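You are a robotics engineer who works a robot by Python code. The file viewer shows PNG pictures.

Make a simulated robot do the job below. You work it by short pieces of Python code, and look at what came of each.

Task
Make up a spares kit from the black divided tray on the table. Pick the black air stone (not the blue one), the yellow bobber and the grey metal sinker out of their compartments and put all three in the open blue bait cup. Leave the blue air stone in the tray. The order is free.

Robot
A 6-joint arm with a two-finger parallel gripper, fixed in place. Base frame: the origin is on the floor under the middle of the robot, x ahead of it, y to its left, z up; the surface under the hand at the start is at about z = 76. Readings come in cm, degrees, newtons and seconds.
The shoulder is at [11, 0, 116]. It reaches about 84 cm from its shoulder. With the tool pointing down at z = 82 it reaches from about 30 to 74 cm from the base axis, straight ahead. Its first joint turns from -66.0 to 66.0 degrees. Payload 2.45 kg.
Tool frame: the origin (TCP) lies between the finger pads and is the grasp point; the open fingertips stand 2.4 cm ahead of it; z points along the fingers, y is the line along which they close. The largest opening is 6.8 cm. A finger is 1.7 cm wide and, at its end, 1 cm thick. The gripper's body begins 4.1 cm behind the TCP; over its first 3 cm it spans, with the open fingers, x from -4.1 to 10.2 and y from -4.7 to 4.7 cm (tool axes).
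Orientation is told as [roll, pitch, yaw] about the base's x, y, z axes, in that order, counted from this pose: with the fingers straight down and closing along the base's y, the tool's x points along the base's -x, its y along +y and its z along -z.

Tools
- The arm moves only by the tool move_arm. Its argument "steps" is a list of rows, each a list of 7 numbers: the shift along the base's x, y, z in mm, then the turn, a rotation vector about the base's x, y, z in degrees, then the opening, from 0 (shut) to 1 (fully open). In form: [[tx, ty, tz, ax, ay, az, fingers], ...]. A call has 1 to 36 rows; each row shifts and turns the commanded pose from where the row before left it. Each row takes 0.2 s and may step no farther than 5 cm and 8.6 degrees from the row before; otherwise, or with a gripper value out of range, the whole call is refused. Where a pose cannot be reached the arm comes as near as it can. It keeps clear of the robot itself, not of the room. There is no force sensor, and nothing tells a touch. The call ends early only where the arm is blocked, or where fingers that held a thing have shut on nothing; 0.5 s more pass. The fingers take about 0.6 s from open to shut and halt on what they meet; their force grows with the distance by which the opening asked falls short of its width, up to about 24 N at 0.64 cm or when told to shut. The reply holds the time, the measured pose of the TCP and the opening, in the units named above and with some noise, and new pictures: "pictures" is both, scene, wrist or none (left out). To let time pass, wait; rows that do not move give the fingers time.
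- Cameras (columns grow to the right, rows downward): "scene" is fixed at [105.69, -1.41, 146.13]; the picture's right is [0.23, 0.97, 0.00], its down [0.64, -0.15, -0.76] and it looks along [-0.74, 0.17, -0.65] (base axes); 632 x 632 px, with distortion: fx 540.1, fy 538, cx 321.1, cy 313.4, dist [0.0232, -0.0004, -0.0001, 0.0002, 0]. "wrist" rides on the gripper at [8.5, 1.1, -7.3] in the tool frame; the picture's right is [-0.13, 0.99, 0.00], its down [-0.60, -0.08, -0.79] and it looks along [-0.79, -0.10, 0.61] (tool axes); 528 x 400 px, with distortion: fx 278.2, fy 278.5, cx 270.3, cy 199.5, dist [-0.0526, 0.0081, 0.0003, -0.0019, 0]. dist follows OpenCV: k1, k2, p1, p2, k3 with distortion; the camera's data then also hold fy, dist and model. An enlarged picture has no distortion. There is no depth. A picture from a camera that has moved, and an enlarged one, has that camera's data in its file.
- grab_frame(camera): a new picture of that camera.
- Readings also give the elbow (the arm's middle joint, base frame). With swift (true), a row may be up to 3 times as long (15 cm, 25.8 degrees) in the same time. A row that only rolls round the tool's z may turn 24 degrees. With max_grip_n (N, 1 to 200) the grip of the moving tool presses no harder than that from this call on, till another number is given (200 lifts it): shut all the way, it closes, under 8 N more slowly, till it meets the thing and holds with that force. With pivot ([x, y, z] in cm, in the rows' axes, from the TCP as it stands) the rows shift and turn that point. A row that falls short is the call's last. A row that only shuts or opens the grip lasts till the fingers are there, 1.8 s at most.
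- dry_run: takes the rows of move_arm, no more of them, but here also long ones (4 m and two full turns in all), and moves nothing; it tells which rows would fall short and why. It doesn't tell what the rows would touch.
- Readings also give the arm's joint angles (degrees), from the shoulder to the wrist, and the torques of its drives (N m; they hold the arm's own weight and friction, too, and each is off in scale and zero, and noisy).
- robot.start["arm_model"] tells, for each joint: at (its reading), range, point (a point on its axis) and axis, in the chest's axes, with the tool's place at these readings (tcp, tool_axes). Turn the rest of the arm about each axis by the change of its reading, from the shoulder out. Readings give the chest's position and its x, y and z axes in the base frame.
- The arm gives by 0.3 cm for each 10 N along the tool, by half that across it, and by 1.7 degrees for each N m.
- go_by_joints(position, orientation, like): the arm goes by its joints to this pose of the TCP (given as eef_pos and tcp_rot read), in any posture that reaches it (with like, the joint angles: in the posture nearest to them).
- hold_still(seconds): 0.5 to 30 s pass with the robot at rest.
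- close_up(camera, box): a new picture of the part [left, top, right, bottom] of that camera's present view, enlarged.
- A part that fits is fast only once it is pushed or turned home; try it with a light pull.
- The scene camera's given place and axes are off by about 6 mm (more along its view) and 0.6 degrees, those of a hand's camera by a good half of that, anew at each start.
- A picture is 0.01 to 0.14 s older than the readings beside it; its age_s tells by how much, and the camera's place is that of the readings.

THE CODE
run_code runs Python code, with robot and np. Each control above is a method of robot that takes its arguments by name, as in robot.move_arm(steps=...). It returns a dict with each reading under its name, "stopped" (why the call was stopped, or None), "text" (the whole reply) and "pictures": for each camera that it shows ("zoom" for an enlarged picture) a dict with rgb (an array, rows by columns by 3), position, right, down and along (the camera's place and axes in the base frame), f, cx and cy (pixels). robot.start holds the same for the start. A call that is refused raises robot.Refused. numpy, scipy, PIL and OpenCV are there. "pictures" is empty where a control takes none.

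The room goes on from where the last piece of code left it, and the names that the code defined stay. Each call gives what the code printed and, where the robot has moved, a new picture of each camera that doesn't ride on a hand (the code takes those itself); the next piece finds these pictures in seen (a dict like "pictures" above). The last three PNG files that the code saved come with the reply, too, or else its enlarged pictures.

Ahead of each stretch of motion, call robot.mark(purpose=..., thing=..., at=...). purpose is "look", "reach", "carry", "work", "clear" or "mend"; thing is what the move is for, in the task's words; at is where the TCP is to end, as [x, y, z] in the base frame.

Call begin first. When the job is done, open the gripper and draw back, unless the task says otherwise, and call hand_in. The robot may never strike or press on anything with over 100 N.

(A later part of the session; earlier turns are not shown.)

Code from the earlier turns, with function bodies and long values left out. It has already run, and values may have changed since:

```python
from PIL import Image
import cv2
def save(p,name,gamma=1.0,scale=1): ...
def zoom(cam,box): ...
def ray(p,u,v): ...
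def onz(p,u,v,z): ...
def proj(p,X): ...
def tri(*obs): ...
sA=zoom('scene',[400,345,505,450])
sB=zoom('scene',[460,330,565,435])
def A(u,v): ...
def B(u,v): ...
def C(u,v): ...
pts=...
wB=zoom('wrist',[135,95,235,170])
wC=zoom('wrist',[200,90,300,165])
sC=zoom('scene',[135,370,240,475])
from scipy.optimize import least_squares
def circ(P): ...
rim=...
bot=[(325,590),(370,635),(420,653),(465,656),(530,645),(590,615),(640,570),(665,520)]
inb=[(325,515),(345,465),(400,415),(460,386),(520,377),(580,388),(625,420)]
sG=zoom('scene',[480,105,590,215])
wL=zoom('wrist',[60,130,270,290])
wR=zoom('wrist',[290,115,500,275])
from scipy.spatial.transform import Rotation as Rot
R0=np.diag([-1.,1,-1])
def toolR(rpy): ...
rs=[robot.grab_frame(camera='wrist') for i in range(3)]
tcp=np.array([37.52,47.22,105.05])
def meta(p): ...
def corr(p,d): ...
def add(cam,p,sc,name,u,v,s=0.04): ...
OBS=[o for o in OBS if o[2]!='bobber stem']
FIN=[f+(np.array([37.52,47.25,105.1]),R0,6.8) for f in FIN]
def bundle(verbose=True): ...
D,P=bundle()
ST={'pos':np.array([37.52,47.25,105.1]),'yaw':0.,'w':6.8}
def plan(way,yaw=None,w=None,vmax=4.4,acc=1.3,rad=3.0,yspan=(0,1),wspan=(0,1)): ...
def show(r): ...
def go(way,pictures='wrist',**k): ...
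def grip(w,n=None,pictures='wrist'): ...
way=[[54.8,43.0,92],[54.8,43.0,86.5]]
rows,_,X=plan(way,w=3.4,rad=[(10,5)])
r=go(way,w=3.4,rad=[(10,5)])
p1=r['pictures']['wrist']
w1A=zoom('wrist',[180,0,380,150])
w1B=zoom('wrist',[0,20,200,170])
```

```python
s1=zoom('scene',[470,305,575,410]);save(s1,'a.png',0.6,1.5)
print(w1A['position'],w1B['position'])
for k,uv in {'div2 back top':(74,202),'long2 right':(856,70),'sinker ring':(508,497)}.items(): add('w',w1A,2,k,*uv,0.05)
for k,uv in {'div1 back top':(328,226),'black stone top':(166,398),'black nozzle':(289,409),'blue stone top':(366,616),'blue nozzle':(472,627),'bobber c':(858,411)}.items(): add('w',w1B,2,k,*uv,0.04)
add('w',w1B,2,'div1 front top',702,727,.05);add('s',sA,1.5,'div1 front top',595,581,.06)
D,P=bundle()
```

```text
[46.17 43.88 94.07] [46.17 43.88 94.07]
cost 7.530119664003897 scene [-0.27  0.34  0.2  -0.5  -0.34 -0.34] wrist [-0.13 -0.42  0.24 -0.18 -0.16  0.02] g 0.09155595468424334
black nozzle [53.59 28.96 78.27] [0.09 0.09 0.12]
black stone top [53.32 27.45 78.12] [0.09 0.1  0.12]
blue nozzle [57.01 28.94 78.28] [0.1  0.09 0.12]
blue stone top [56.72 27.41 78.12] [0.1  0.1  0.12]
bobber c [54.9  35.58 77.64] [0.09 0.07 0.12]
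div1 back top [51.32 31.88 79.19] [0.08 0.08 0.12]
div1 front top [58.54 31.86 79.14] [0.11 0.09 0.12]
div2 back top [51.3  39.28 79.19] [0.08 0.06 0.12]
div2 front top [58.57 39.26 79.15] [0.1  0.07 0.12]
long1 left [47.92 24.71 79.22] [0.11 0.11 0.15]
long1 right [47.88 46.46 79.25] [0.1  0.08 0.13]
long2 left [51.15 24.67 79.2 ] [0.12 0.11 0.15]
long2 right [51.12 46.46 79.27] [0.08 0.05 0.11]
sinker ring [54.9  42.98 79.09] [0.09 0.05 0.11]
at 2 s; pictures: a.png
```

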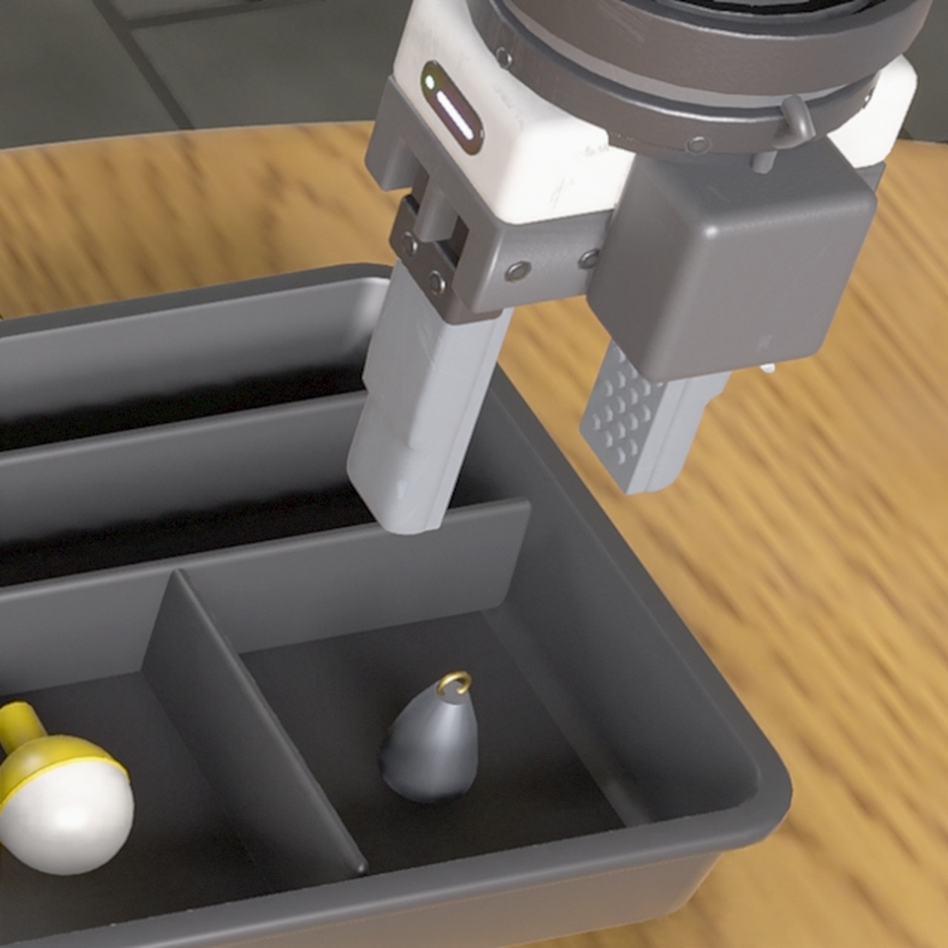

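```python
T1=np.array([54.68,42.79,86.56]);R1=toolR([0.05,-0.05,0])
FIN+= [('s',s1,1.5,(-.85,-1),(440,527),T1,R1,3.38),('s',s1,1.5,(-.85,1),(627,493),T1,R1,3.38),('s',s1,1.5,(.85,1),(580,430),T1,R1,3.38),
('w',w1A,2,(.85,-1),(275,754),T1,R1,3.38),('w',w1A,2,(.85,1),(694,710),T1,R1,3.38)]
D,P=bundle()
cs=lambda p:corr(p,D['s']);cw=lambda p:corr(p,D['w'])
print('floor div1',[onz(cs(sA),403/1.5,374/1.5,z) for z in (76.1,76.3,76.5)])
print('floor div2',[onz(cs(sB),231/1.5,446/1.5,z) for z in (76.1,76.3,76.5)])
# bobber radius
for p,sc,E in((cs(sA),1.5,[(617,445),(761,445),(690,514),(690,373)]),(cw(w1B),2,[(753,400),(964,420),(870,515),(860,307)])):
    print([round(np.linalg.norm(np.cross(P['bobber c']-ray(p,u/sc,v/sc)[0],ray(p,u/sc,v/sc)[1])),2) for u,v in E])
print('sinker wide',tri((cs(sB),518/1.5,537/1.5),(cw(w1A),507/2,400/2)),onz(cw(w1A),435/2,402/2,77),onz(cw(w1A),579/2,400/2,77))
for z in (76,76.2):
    print('bot',z,circ([onz(cs(sC),u/1.5,v/1.5,z) for u,v in bot]),circ([onz(cs(sC),u/1.5,v/1.5,z+.15) for u,v in inb]))
for z in (78.8,79,79.2):
    print('rim',z,circ([onz(cs(sC),u/1.5,v/1.5,z) for u,v in rim]))
def ortho(p,z,x0,x1,y0,y1,ppc=100,gamma=.6):
    xs=np.arange(x0,x1,1/ppc);ys=np.arange(y0,y1,1/ppc)
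    Y,X=np.meshgrid(ys,xs);uv=proj(p,np.c_[X.ravel(),Y.ravel(),np.full(X.size,z)]).reshape(*X.shape,2).astype(np.float32)
    im=cv2.remap(p['rgb'],uv[...,0],uv[...,1],cv2.INTER_CUBIC);im=((im/255.)**gamma*255).astype(np.uint8).copy()
    for x in range(int(np.ceil(x0)),int(x1)+1):
        v=int((x-x0)*ppc);cv2.line(im,(0,v),(im.shape[1],v),(0,160,0),1);cv2.putText(im,str(x),(2,v-2),0,.45,(255,0,0),1)
    for y in range(int(np.ceil(y0)),int(y1)+1):
        u=int((y-y0)*ppc);cv2.line(im,(u,0),(u,im.shape[0]),(0,160,0),1);cv2.putText(im,str(y),(u+2,14),0,.45,(255,0,0),1)
    return im
Image.fromarray(np.hstack([ortho(cs(sA),77.3,50.5,59.5,23.5,32.5,70),ortho(cw(w1B),77.3,50.5,59.5,23.5,32.5,70)])).save('a.png')
Image.fromarray(np.hstack([ortho(cs(sA),76.35,50.5,59.5,23.5,32.5,70),ortho(cw(w1B),76.35,50.5,59.5,23.5,32.5,70)])).save('b.png')
```

```text
cost 11.085201354702955 scene [-0.34  0.43 -0.05 -0.47 -0.37 -0.31] wrist [-0.13 -0.45  0.25 -0.16 -0.19  0.01] g 0.09177522668557198
black nozzle [53.6  28.9  78.17] [0.06 0.07 0.08]
black stone top [53.33 27.39 78.03] [0.07 0.07 0.08]
blue nozzle [57.04 28.88 78.18] [0.07 0.06 0.08]
blue stone top [56.74 27.35 78.02] [0.07 0.07 0.08]
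bobber c [54.92 35.54 77.54] [0.06 0.05 0.08]
div1 back top [51.32 31.83 79.1 ] [0.06 0.06 0.08]
div1 front top [58.58 31.8  79.05] [0.07 0.07 0.07]
div2 back top [51.31 39.26 79.09] [0.05 0.05 0.08]
div2 front top [58.6  39.23 79.05] [0.07 0.06 0.08]
long1 left [47.92 24.64 79.13] [0.1  0.08 0.11]
long1 right [47.89 46.44 79.17] [0.08 0.08 0.1 ]
long2 left [51.15 24.6  79.1 ] [0.1  0.08 0.11]
long2 right [51.13 46.45 79.17] [0.05 0.05 0.08]
sinker ring [54.92 42.96 79.  ] [0.06 0.04 0.08]
floor div1 [array([51.13, 31.81, 76.1 ]), array([51.29, 31.71, 76.3 ]), array([51.45, 31.61, 76.5 ])]
floor div2 [array([51.14, 39.22, 76.1 ]), array([51.3 , 39.11, 76.3 ]), array([51.46, 38.99, 76.5 ])]
[np.float64(1.24), np.float64(1.28), np.float64(1.29), np.float64(1.25)]
[np.float64(1.23), np.float64(1.3), np.float64(1.28), np.float64(1.24)]
sinker wide (array([54.96, 42.99, 76.84]), [0.0, 0.0]) [54.78 42.14 77.  ] [54.99 43.86 77.  ]
bot 76 (array([ 50.08, -10.69,   3.1 ]), np.float64(0.014792633006004419)) (array([ 50.15, -10.71,   2.84]), np.float64(0.03936723284729604))
bot 76.2 (array([ 50.24, -10.66,   3.09]), np.float64(0.014750270686447298)) (array([ 50.31, -10.69,   2.83]), np.float64(0.039254252466384365))
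rim 78.8 (array([ 50.09, -10.68,   3.27]), np.float64(0.045128680427648504))
rim 79 (array([ 50.26, -10.66,   3.26]), np.float64(0.04499404562220155))
rim 79.2 (array([ 50.42, -10.63,   3.25]), np.float64(0.044859410728753435))
at 2 s; pictures: a.png, b.png
```

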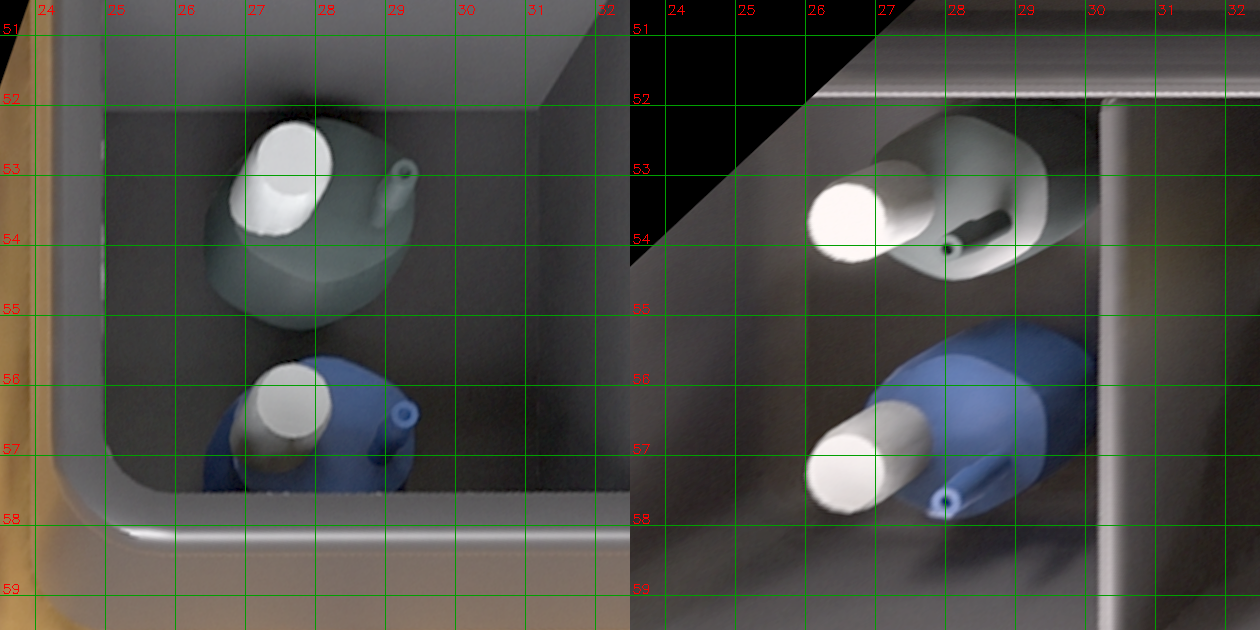

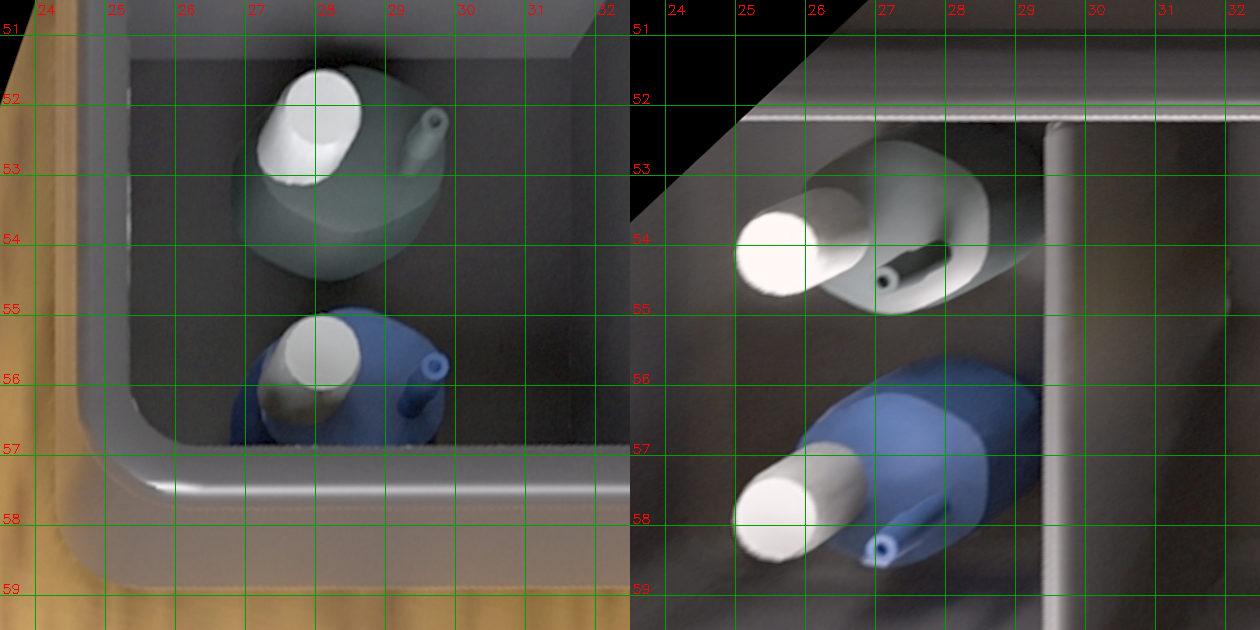

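```python
robot.mark(purpose='reach',thing='grey metal sinker',at=[54.75,43.0,78.9])
r=go([[54.8,43.13,78.9]],acc=0.9,vmax=2.5)
w2=zoom('wrist',[190,80,370,215]);save(w2,'a.png',0.6,2)
s2=zoom('scene',[470,325,575,430]);save(s2,'b.png',0.6,1.5)
def tcp_of(p,yaw=0):
    return p['position']-Rot.from_euler('z',yaw,degrees=True).apply([-8.52,1.10,7.49])
print(tcp_of(w2))
print(proj(cw(w2),[P['sinker ring'],[54.94,42.98,76.85]])*2)
```

```text
cmd {'pos': array([54.8 , 43.13, 78.9 ]), 'yaw': 0.0, 'w': 3.4} 6
3.9 [54.72, 42.94, 78.89] [0.1, -0.1, 0.0] width 3.37 stopped None tq [-1.15, -14.6, -1.03, -4.86, 0.2, 0.0, 0.03]
[54.8  42.75 78.85]
[[524.75 684.84]
 [521.56 467.19]]
at 4 s; pictures: scene, a.png, b.png
```

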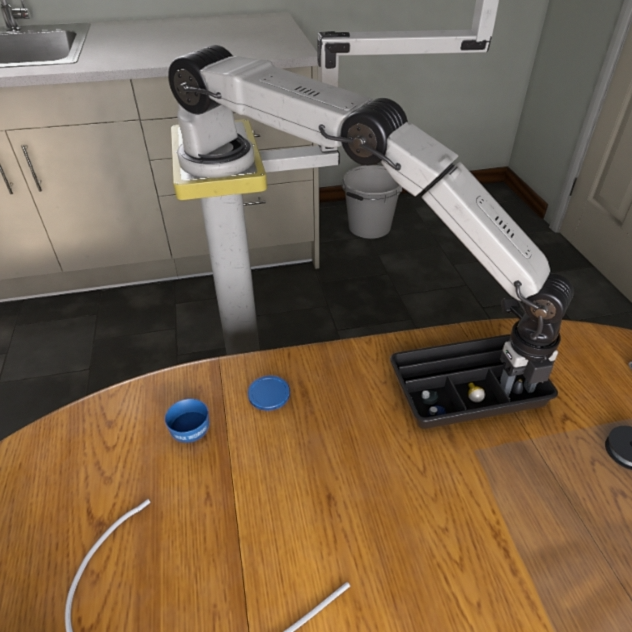

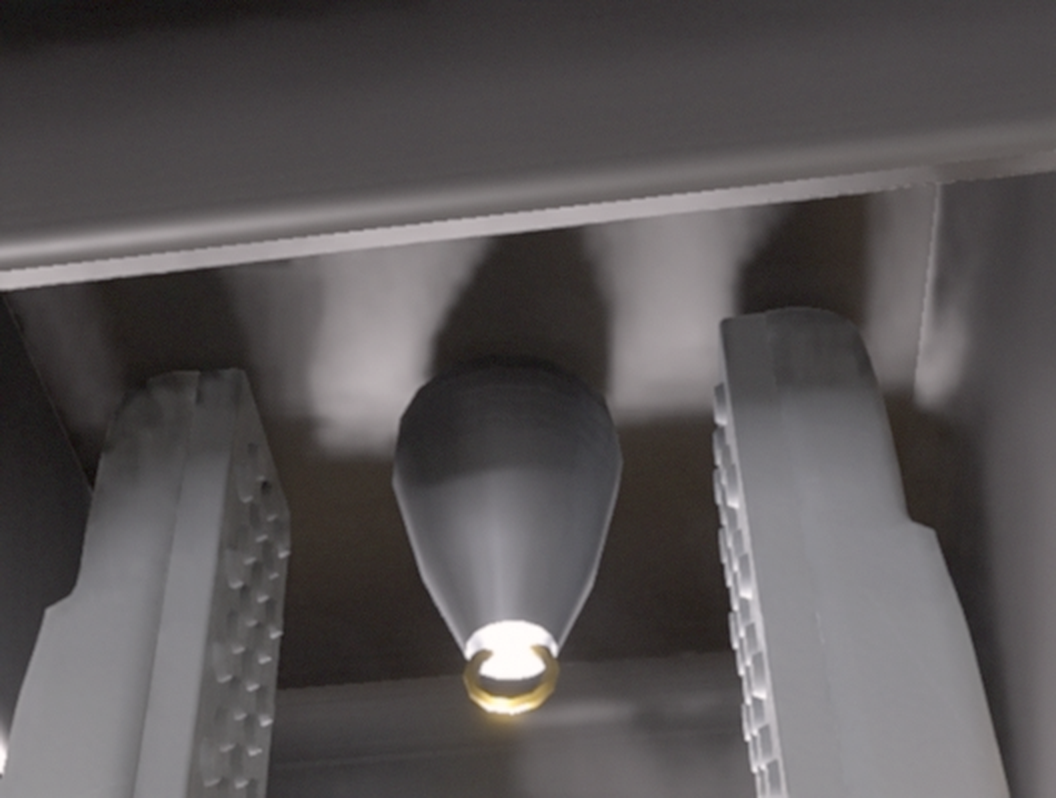

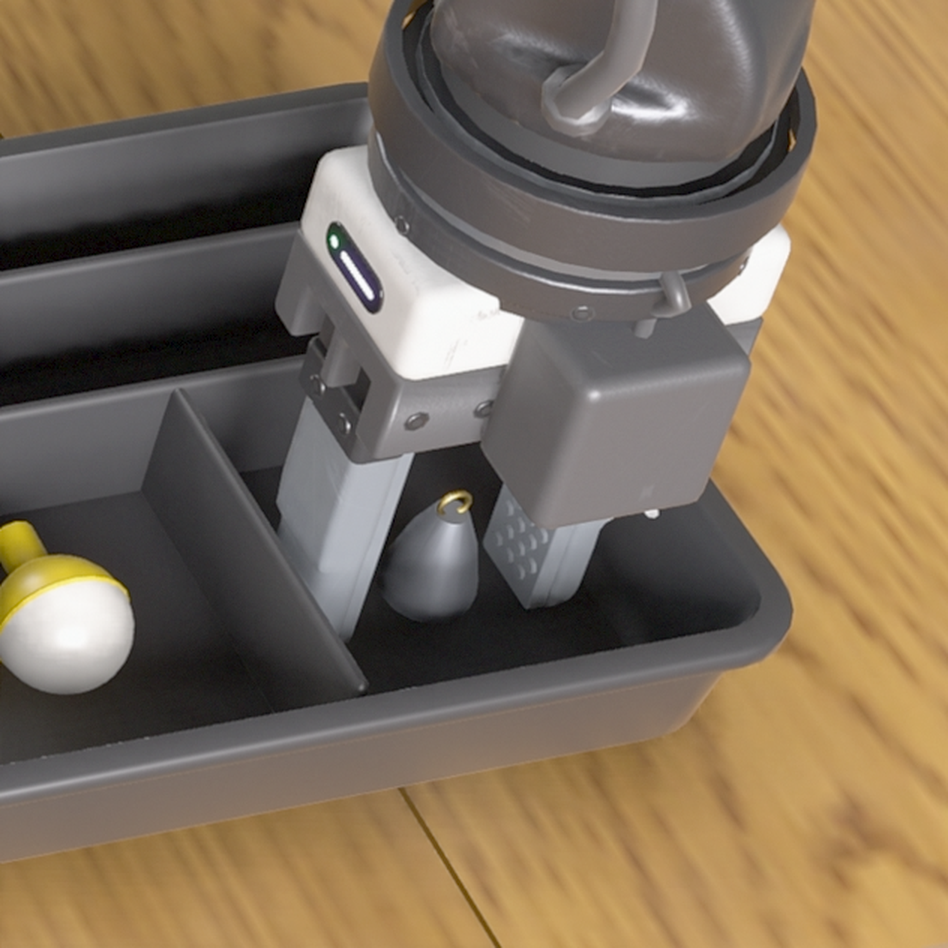

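```python
r=grip(0,n=16)
w3=zoom('wrist',[190,80,370,215]);save(w3,'a.png',0.6,2)
way=[[54.8,43.13,90],[51.0,-11.4,90],[51.0,-11.4,84.5]]
rows,_,X=plan(way,yaw=-40,rad=[(5,8),(8,4)],yspan=(.12,.9));print(len(rows));print(X)
print(robot.dry_run(steps=rows)['text'])
```

```text
5.0 [54.67, 42.96, 78.92] [0.1, -0.1, 0.0] width 1.62 stopped None tq [-0.97, -14.78, -0.83, -4.33, 0.23, -0.01, 0.02]
19
[[ 54.8   43.13  78.9 ]
 [ 54.8   43.13  79.53]
 [ 54.8   43.13  81.42]
 [ 54.8   43.13  84.58]
 [ 54.7   41.63  88.39]
 [ 54.42  37.68  89.85]
 [ 54.12  33.42  90.  ]
 [ 53.83  29.16  90.  ]
 [ 53.53  24.9   90.  ]
 [ 53.23  20.64  90.  ]
 [ 52.94  16.38  90.  ]
 [ 52.64  12.12  90.  ]
 [ 52.34   7.86  90.  ]
 [ 52.05   3.6   90.  ]
 [ 51.75  -0.66  90.  ]
 [ 51.45  -4.92  89.96]
 [ 51.16  -9.08  89.15]
 [ 51.01 -11.25  87.01]
 [ 51.   -11.4   85.13]
 [ 51.   -11.4   84.5 ]]
every row is in reach
at 5 s; pictures: scene, a.png
```

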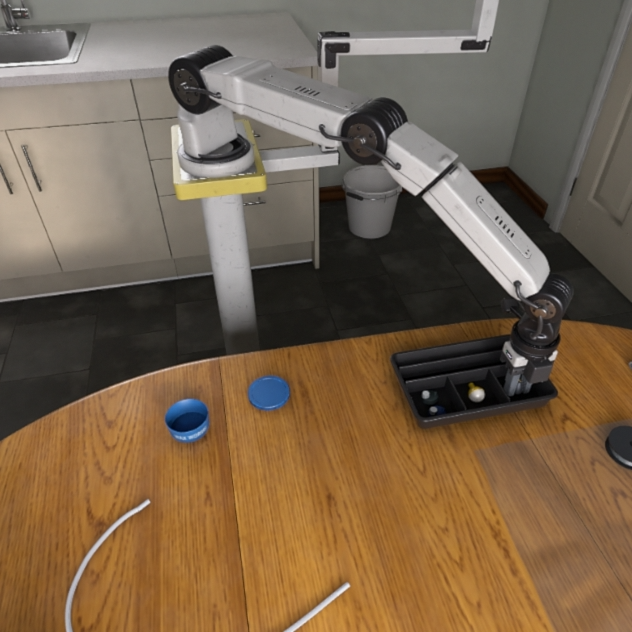

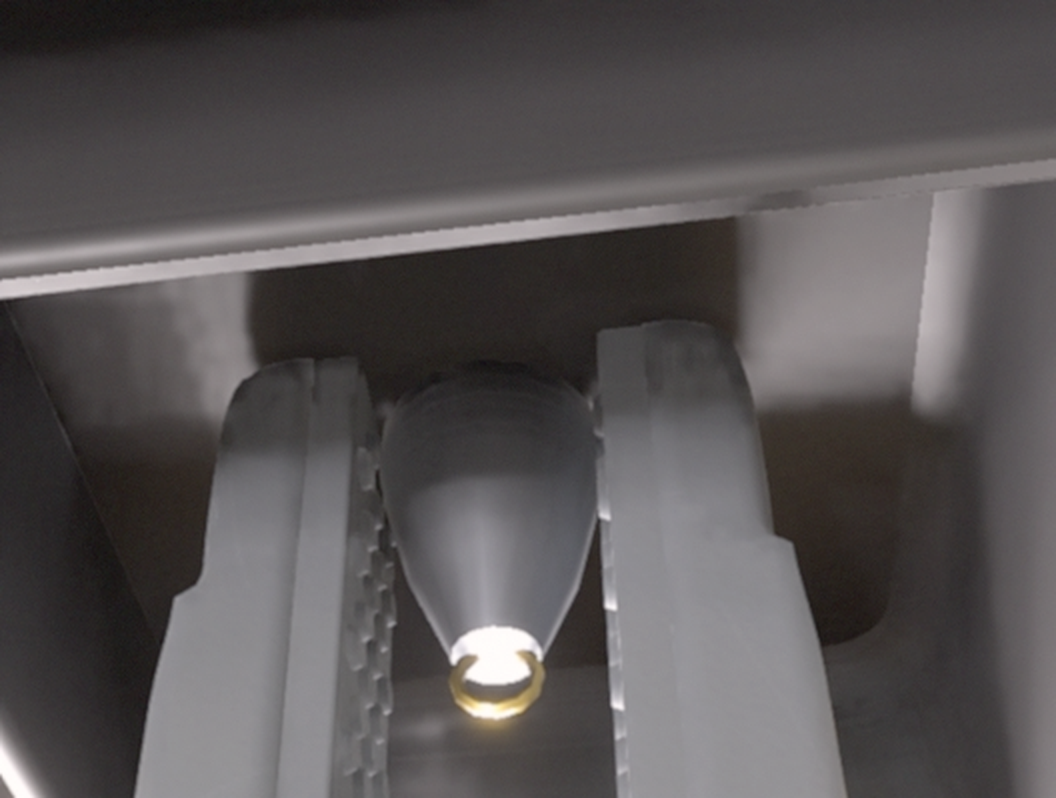

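```python
robot.mark(purpose='carry',thing='grey metal sinker',at=[51.0,-11.4,78.8])
r=go(way,yaw=-40,rad=[(5,8),(8,4)],yspan=(.12,.9))
p4=r['pictures']['wrist'];save(p4,'c.png',0.7,2)
w4=zoom('wrist',[160,10,390,185]);save(w4,'a.png',0.7,2)
s4=zoom('scene',[135,350,240,455]);save(s4,'b.png',0.7,1.5)
print(tcp_of(w4,-40),tcp_of(p4,-40))
```

```text
cmd {'pos': array([ 51. , -11.4,  84.5]), 'yaw': -40, 'w': 0} 19
9.3 [50.9, -11.47, 84.51] [-0.1, 0.2, -39.7] width 1.62 stopped None tq [-1.04, -11.1, -0.99, -2.49, 0.28, -0.04, -0.03]
[ 51.   -11.48  84.48] [ 51.   -11.48  84.48]
at 9 s; pictures: scene, c.png, a.png, b.png
```

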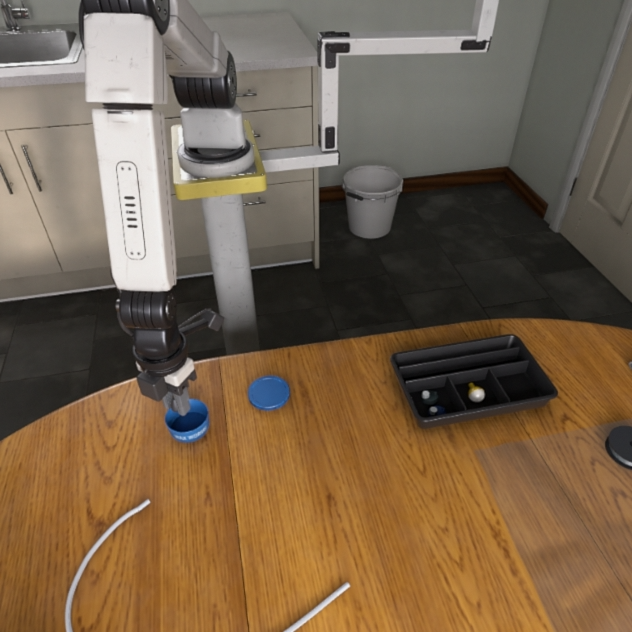

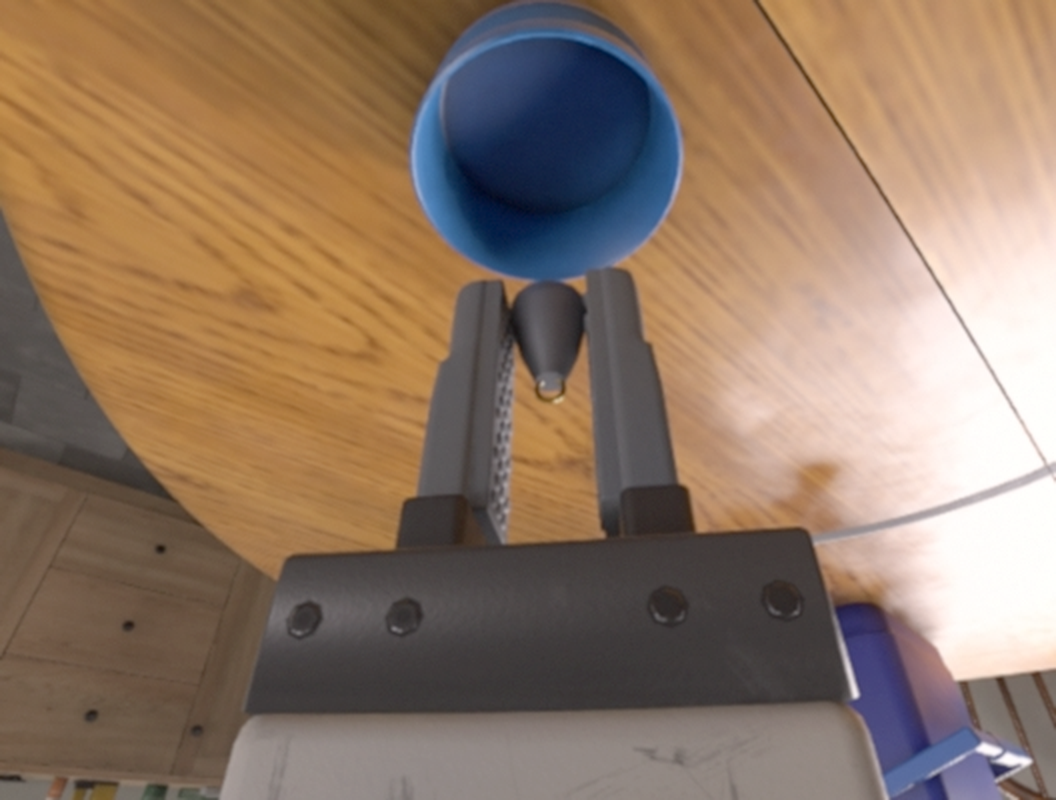

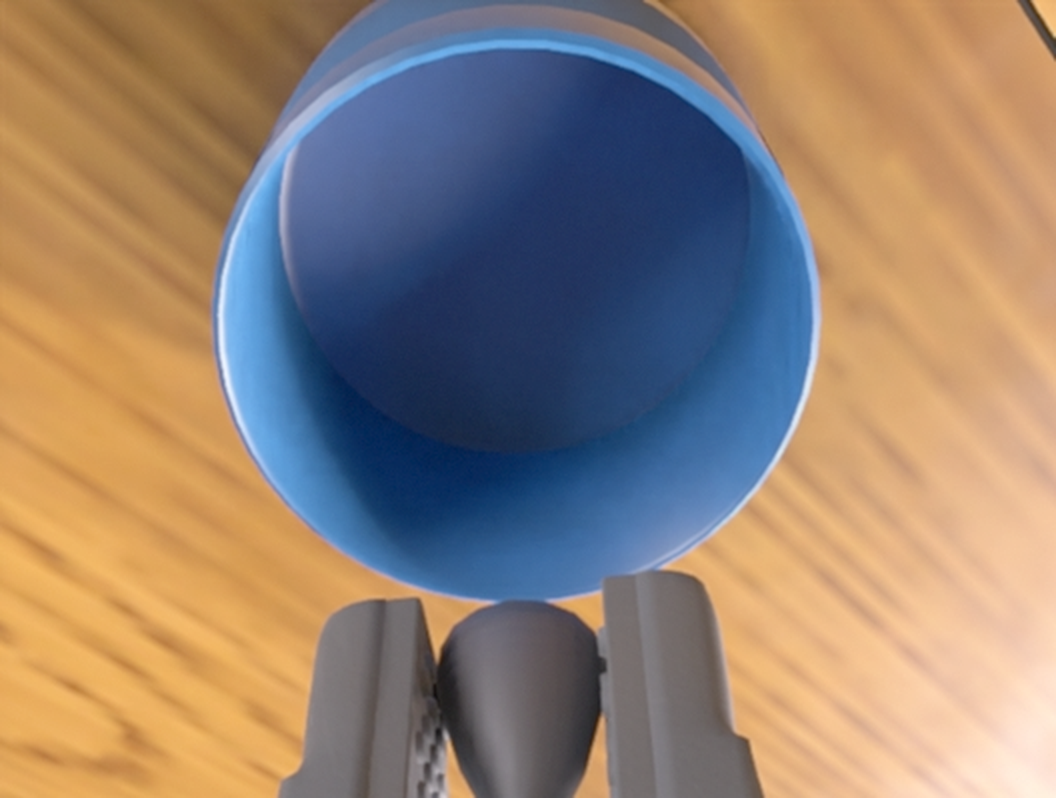

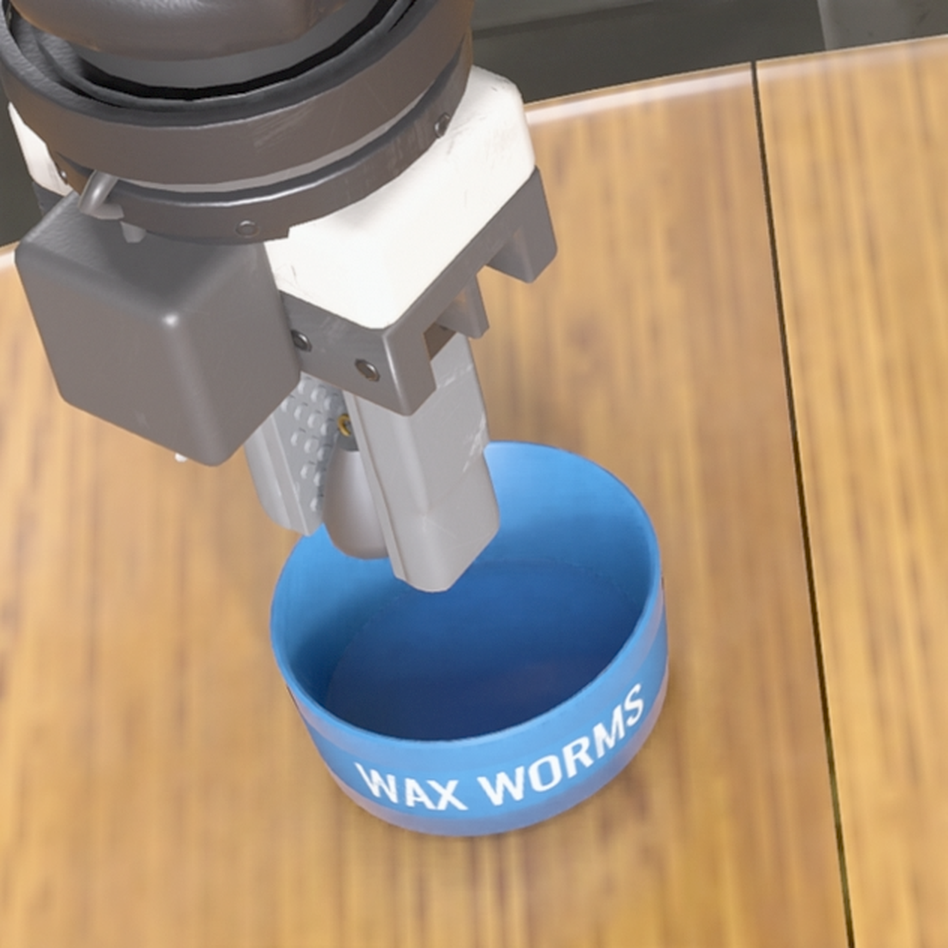

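```python
rimw=[(214,330),(232,225),(280,140),(350,77),(440,38),(520,27),(620,42),(700,87),(765,150),(810,240),(821,320),(800,415),(755,495),(680,558),(570,597),(450,596),(370,570),(290,510),(235,420)]
inw=[(280,220),(298,305),(345,378),(430,438),(520,453),(600,438),(680,388),(735,300),(750,210)]
for z in (78.4,78.6,78.8,79.0): print('rim',z,circ([onz(cw(w4),u/2,v/2,z) for u,v in rimw]),circ([onz(cs(sC),u/1.5,v/1.5,z) for u,v in rim]))
for z in (75.8,76.0,76.2,76.4): print('floor',z,circ([onz(cw(w4),u/2,v/2,z) for u,v in inw]),circ([onz(cs(sC),u/1.5,v/1.5,z) for u,v in inb]))
T4=np.array([50.95,-11.48,84.5]);R4=toolR([-.1,.2,-39.8])
for t,uv in(((-.85,-.9,2.4),(305,536)),((-.85,.9,2.4),(394,574))):
    print(uv,proj(cs(s4),T4+R4@np.array(t))*1.5)
for t,uv in(((.85,-.9,2.4),(420,598)),((.85,.9,2.4),(603,578))):
    print(uv,proj(cw(w4),T4+R4@np.array(t))*2)
```

```text
rim 78.4 (array([ 50.36, -10.82,   3.44]), np.float64(0.030485393254187088)) (array([ 49.76, -10.74,   3.29]), np.float64(0.045397950162217704))
rim 78.6 (array([ 50.28, -10.73,   3.39]), np.float64(0.0300185818217078)) (array([ 49.93, -10.71,   3.28]), np.float64(0.04526331529604999))
rim 78.8 (array([ 50.2 , -10.65,   3.33]), np.float64(0.02955177041815471)) (array([ 50.09, -10.68,   3.27]), np.float64(0.045128680427648504))
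rim 79.0 (array([ 50.12, -10.56,   3.28]), np.float64(0.029084959023057966)) (array([ 50.26, -10.66,   3.26]), np.float64(0.04499404562220155))
floor 75.8 (array([ 50.28, -10.74,   2.96]), np.float64(0.028508294587403338)) (array([ 49.87, -10.76,   2.85]), np.float64(0.0395649484670586))
floor 76.0 (array([ 50.21, -10.67,   2.92]), np.float64(0.028144229952044686)) (array([ 50.03, -10.73,   2.84]), np.float64(0.03945196809242235))
floor 76.2 (array([ 50.15, -10.6 ,   2.89]), np.float64(0.027780165320749006)) (array([ 50.19, -10.71,   2.83]), np.float64(0.03933898773763067))
floor 76.4 (array([ 50.08, -10.53,   2.85]), np.float64(0.02741610068383471)) (array([ 50.35, -10.68,   2.83]), np.float64(0.03922600738392035))
(305, 536) [[310.72 528.73]]
(394, 574) [[397.59 568.54]]
(420, 598) [[412.42 593.52]]
(603, 578) [[596.22 574.92]]
at 9 s; pictures: none, as the robot has not moved
```

```python
CUP=np.array([50.13,-10.6])
t=CUP+1.28*np.array([.766,-.643])
robot.mark(purpose='carry',thing='grey metal sinker',at=[float(t[0]),float(t[1]),78.8])
r=go([[t[0],t[1],78.8]],acc=0.7,vmax=2.0)
w5=zoom('wrist',[150,40,400,230]);save(w5,'a.png',0.7,2)
s5=zoom('scene',[135,370,240,475]);save(s5,'b.png',0.7,1.5)
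```

```text
cmd {'pos': array([ 51.11, -11.42,  78.8 ]), 'yaw': -40, 'w': 0} 6
10.8 [51.12, -11.44, 79.18] [-0.1, 0.1, -39.7] width 1.62 stopped None tq [-0.97, -8.18, -0.85, -1.96, 0.11, -0.51, 0.03]
at 11 s; pictures: scene, a.png, b.png
```

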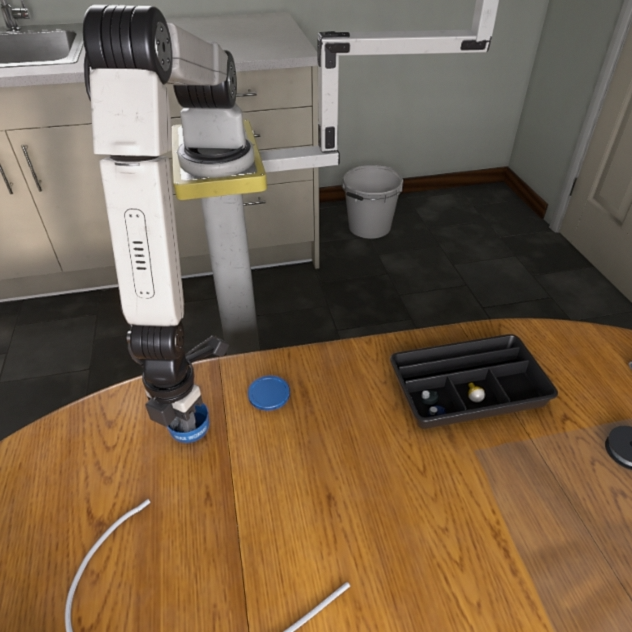

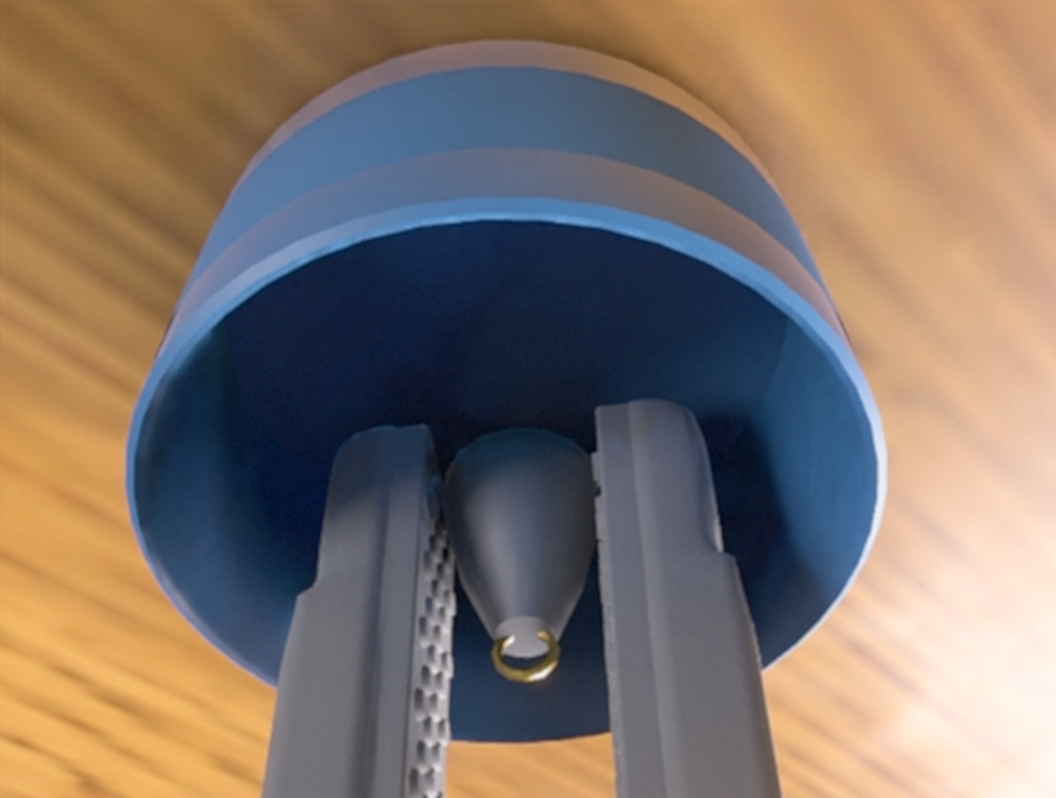

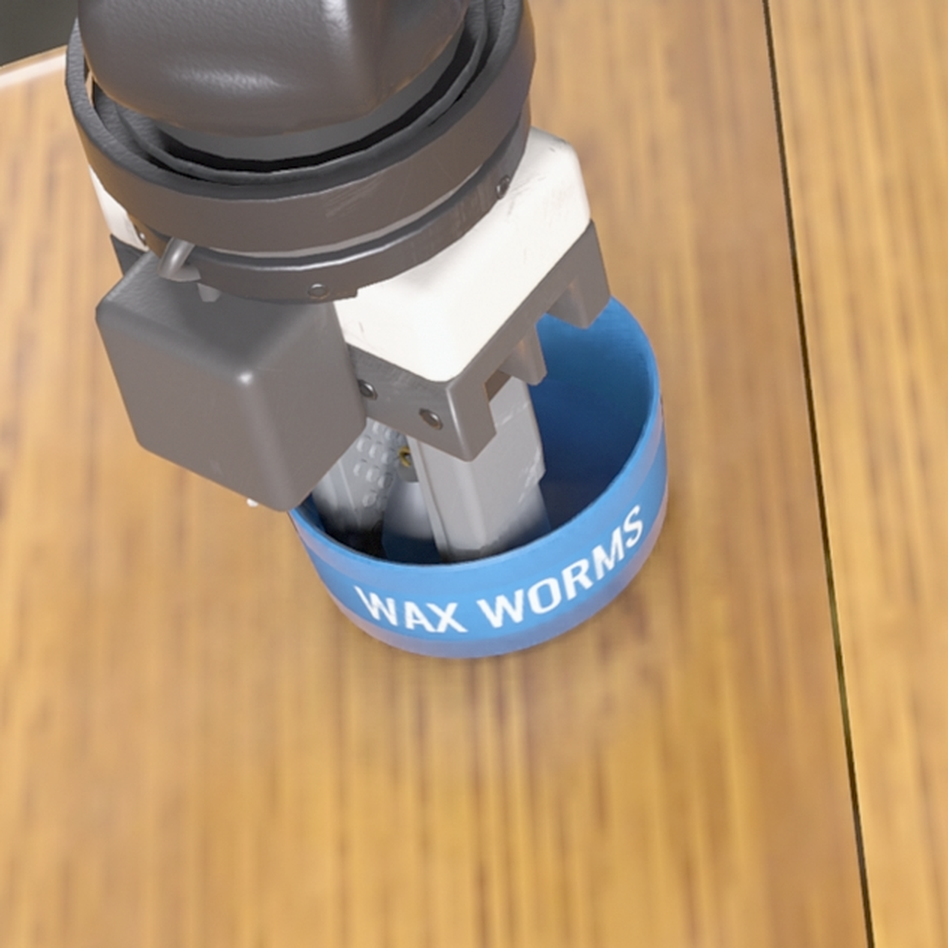

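```python
print(tcp_of(w5,-40))
rim5=[(126,480),(150,380),(215,297),(320,232),(500,197),(660,220),(770,277),(855,370),(887,480),(865,570),(810,640),(520,742),(230,660),(150,565)]
for z in (78.8,79.0,79.2): print('rim',z,circ([onz(cw(w5),u/2,v/2,z) for u,v in rim5]))
robot.mark(purpose='clear',thing='grey metal sinker',at=[51.1,-11.4,84.0])
r=robot.move_arm(steps=[[0,0,3,0,0,0,0],[0,0,0,0,0,0,2.1/6.8]],pictures='wrist');ST['pos']=ST['pos']+[0,0,.3];ST['w']=2.1;show(r)
w6=zoom('wrist',[150,40,400,230]);save(w6,'a.png',0.5,2)
s6=zoom('scene',[135,370,240,475]);save(s6,'b.png',0.7,1.5)
```

```text
[ 51.06 -11.46  79.09]
rim 78.8 (array([ 50.22, -10.71,   3.35]), np.float64(0.06356728807191647))
rim 79.0 (array([ 50.08, -10.56,   3.26]), np.float64(0.061818669155709216))
rim 79.2 (array([ 49.94, -10.4 ,   3.17]), np.float64(0.06007005014003042))
11.5 [51.13, -11.34, 79.21] [0.0, -0.2, -39.8] width 1.93 stopped None tq [-1.13, -10.13, -1.11, -2.27, 0.13, 0.03, 0.04]
at 12 s; pictures: scene, a.png, b.png
```

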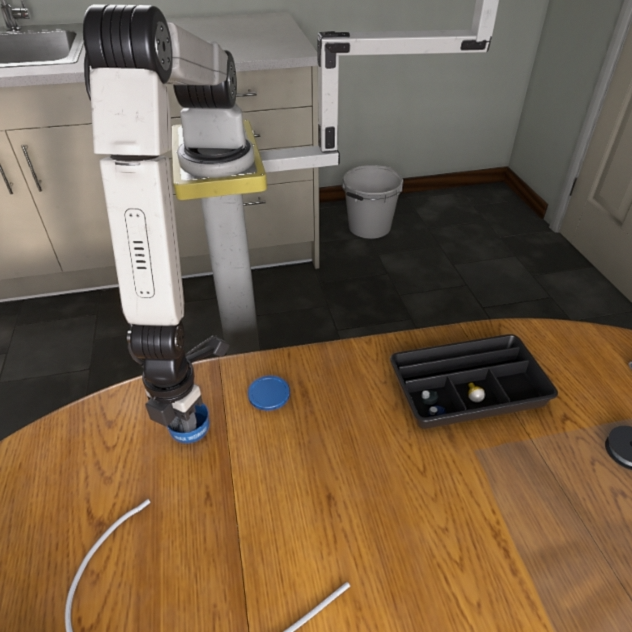

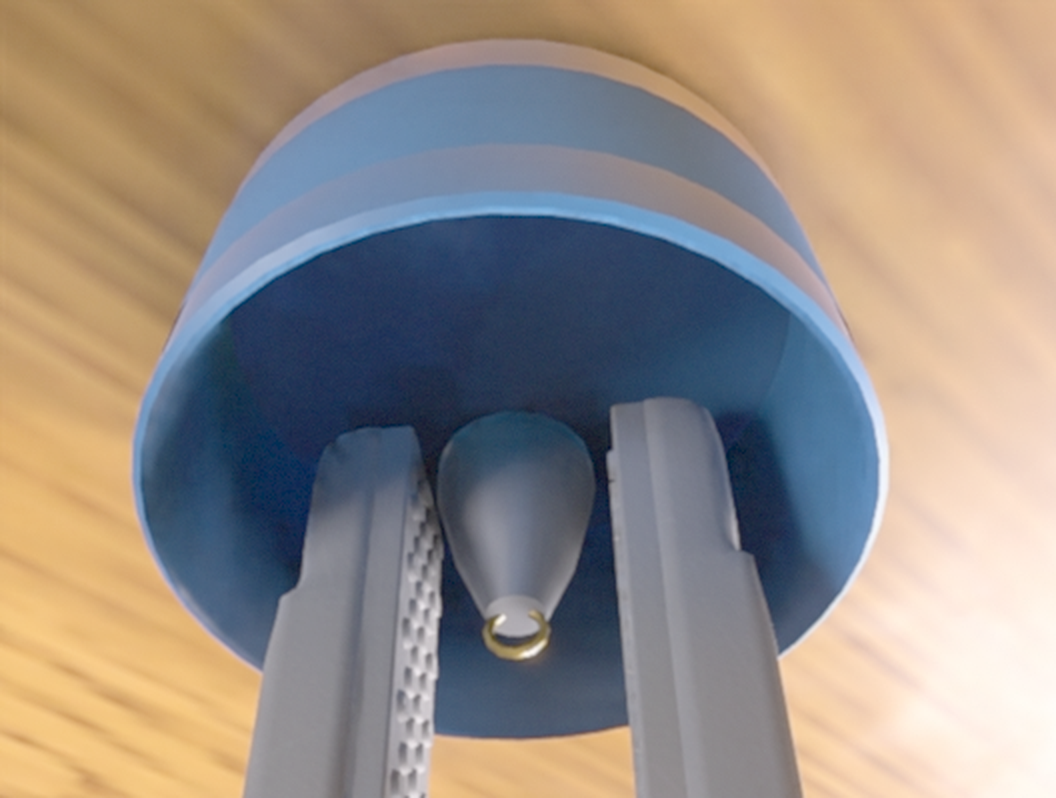

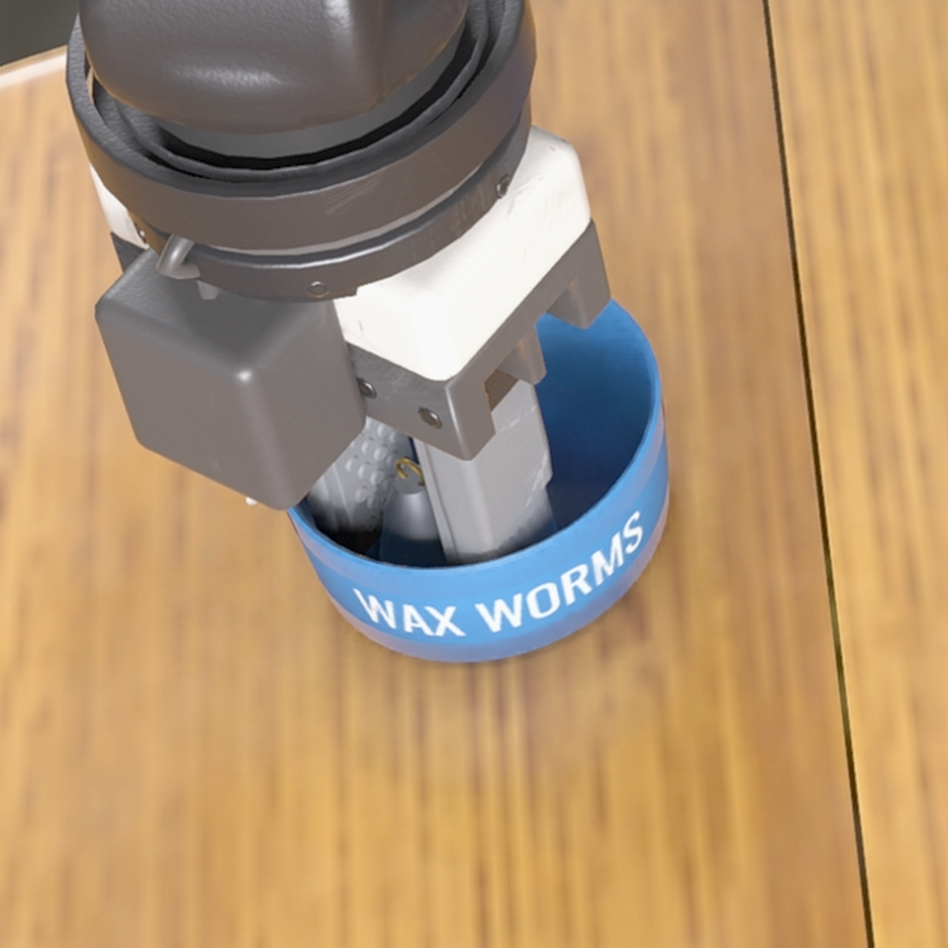

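```python
robot.mark(purpose='clear',thing='grey metal sinker',at=[50.9,-11.25,80.4])
g=1.79/6.8
r=robot.move_arm(steps=[[0,0,0,0,0,0,g],[-1.2,1.0,2,0,0,0,g],[-.8,.7,5,0,0,0,g],[0,0,6,0,0,0,g]],pictures='wrist');ST['pos']=ST['pos']+[-.2,.17,1.3];ST['w']=1.79;show(r)
w7=zoom('wrist',[150,40,400,230]);save(w7,'a.png',0.5,2)
s7=zoom('scene',[135,370,240,475]);save(s7,'b.png',0.7,1.5)
```

```text
12.9 [50.94, -11.22, 80.54] [0.0, -0.2, -39.8] width 1.69 stopped None tq [-1.05, -11.42, -1.1, -2.27, 0.13, 0.09, 0.03]
at 13 s; pictures: scene, a.png, b.png
```

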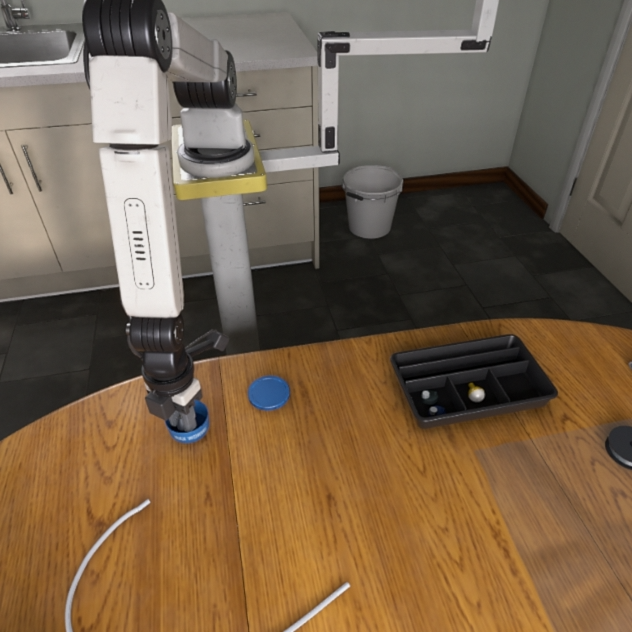

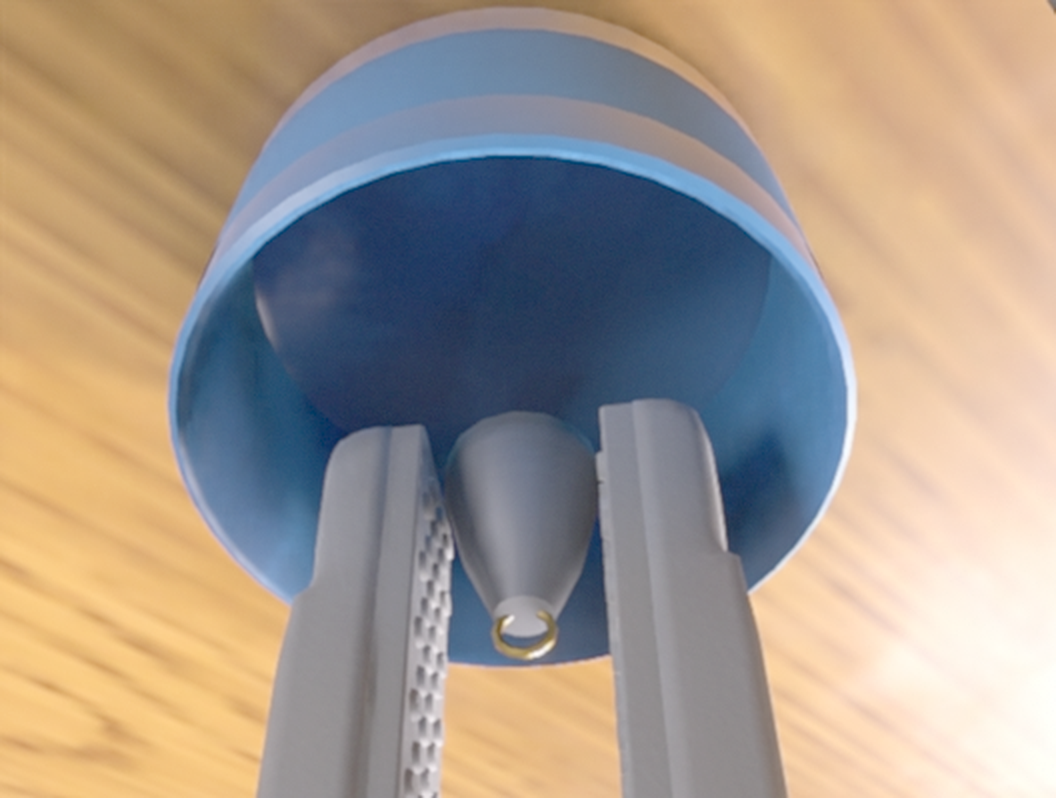

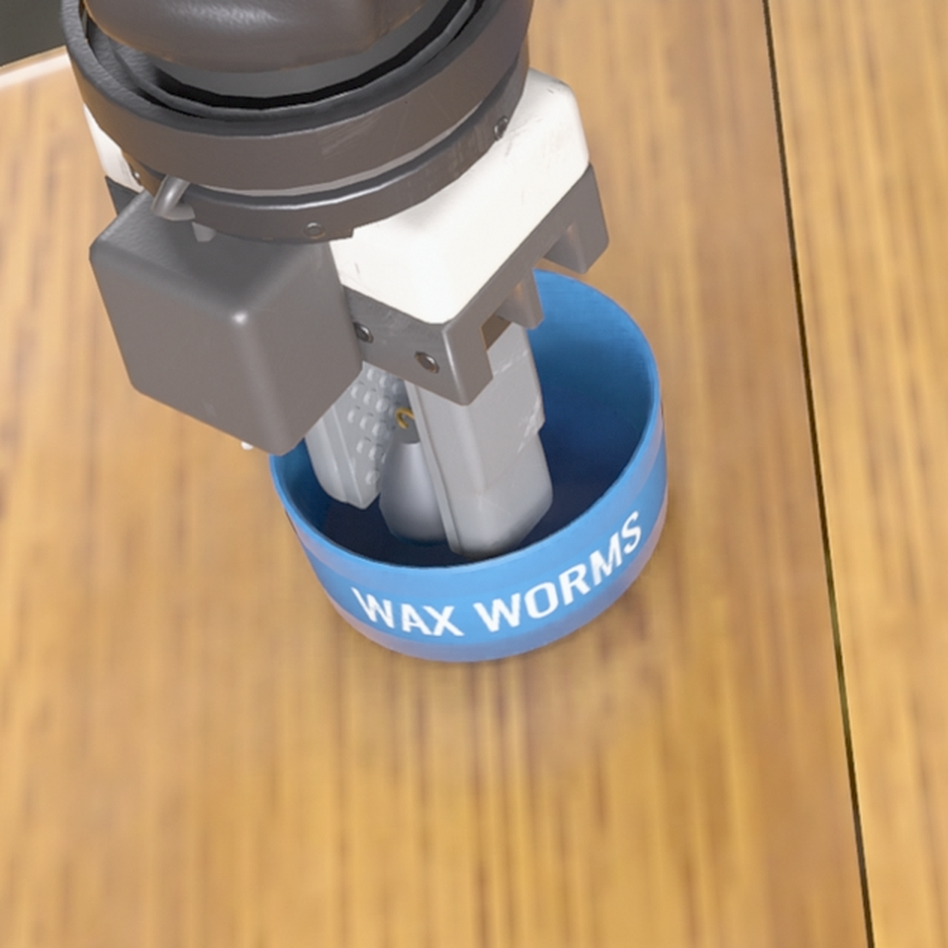

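```python
robot.mark(purpose='mend',thing='grey metal sinker',at=[50.9,-11.25,79.2])
r=robot.move_arm(steps=[[0,0,-4,0,0,0,g],[0,0,-5,0,0,0,g],[0,0,-3,0,0,0,g],[0,0,0,0,0,0,g],[0,0,0,0,0,0,2.1/6.8]],pictures='wrist');ST['pos']=ST['pos']+[0,0,-1.2];ST['w']=2.1;show(r)
w8=zoom('wrist',[150,40,400,230]);save(w8,'a.png',0.5,2)
s8=zoom('scene',[135,370,240,475]);save(s8,'b.png',0.7,1.5)
```

```text
14.2 [50.9, -11.3, 79.35] [0.0, -0.2, -39.8] width 2.11 stopped None tq [-1.07, -11.24, -1.03, -2.26, 0.19, 0.01, 0.02]
at 14 s; pictures: scene, a.png, b.png
```

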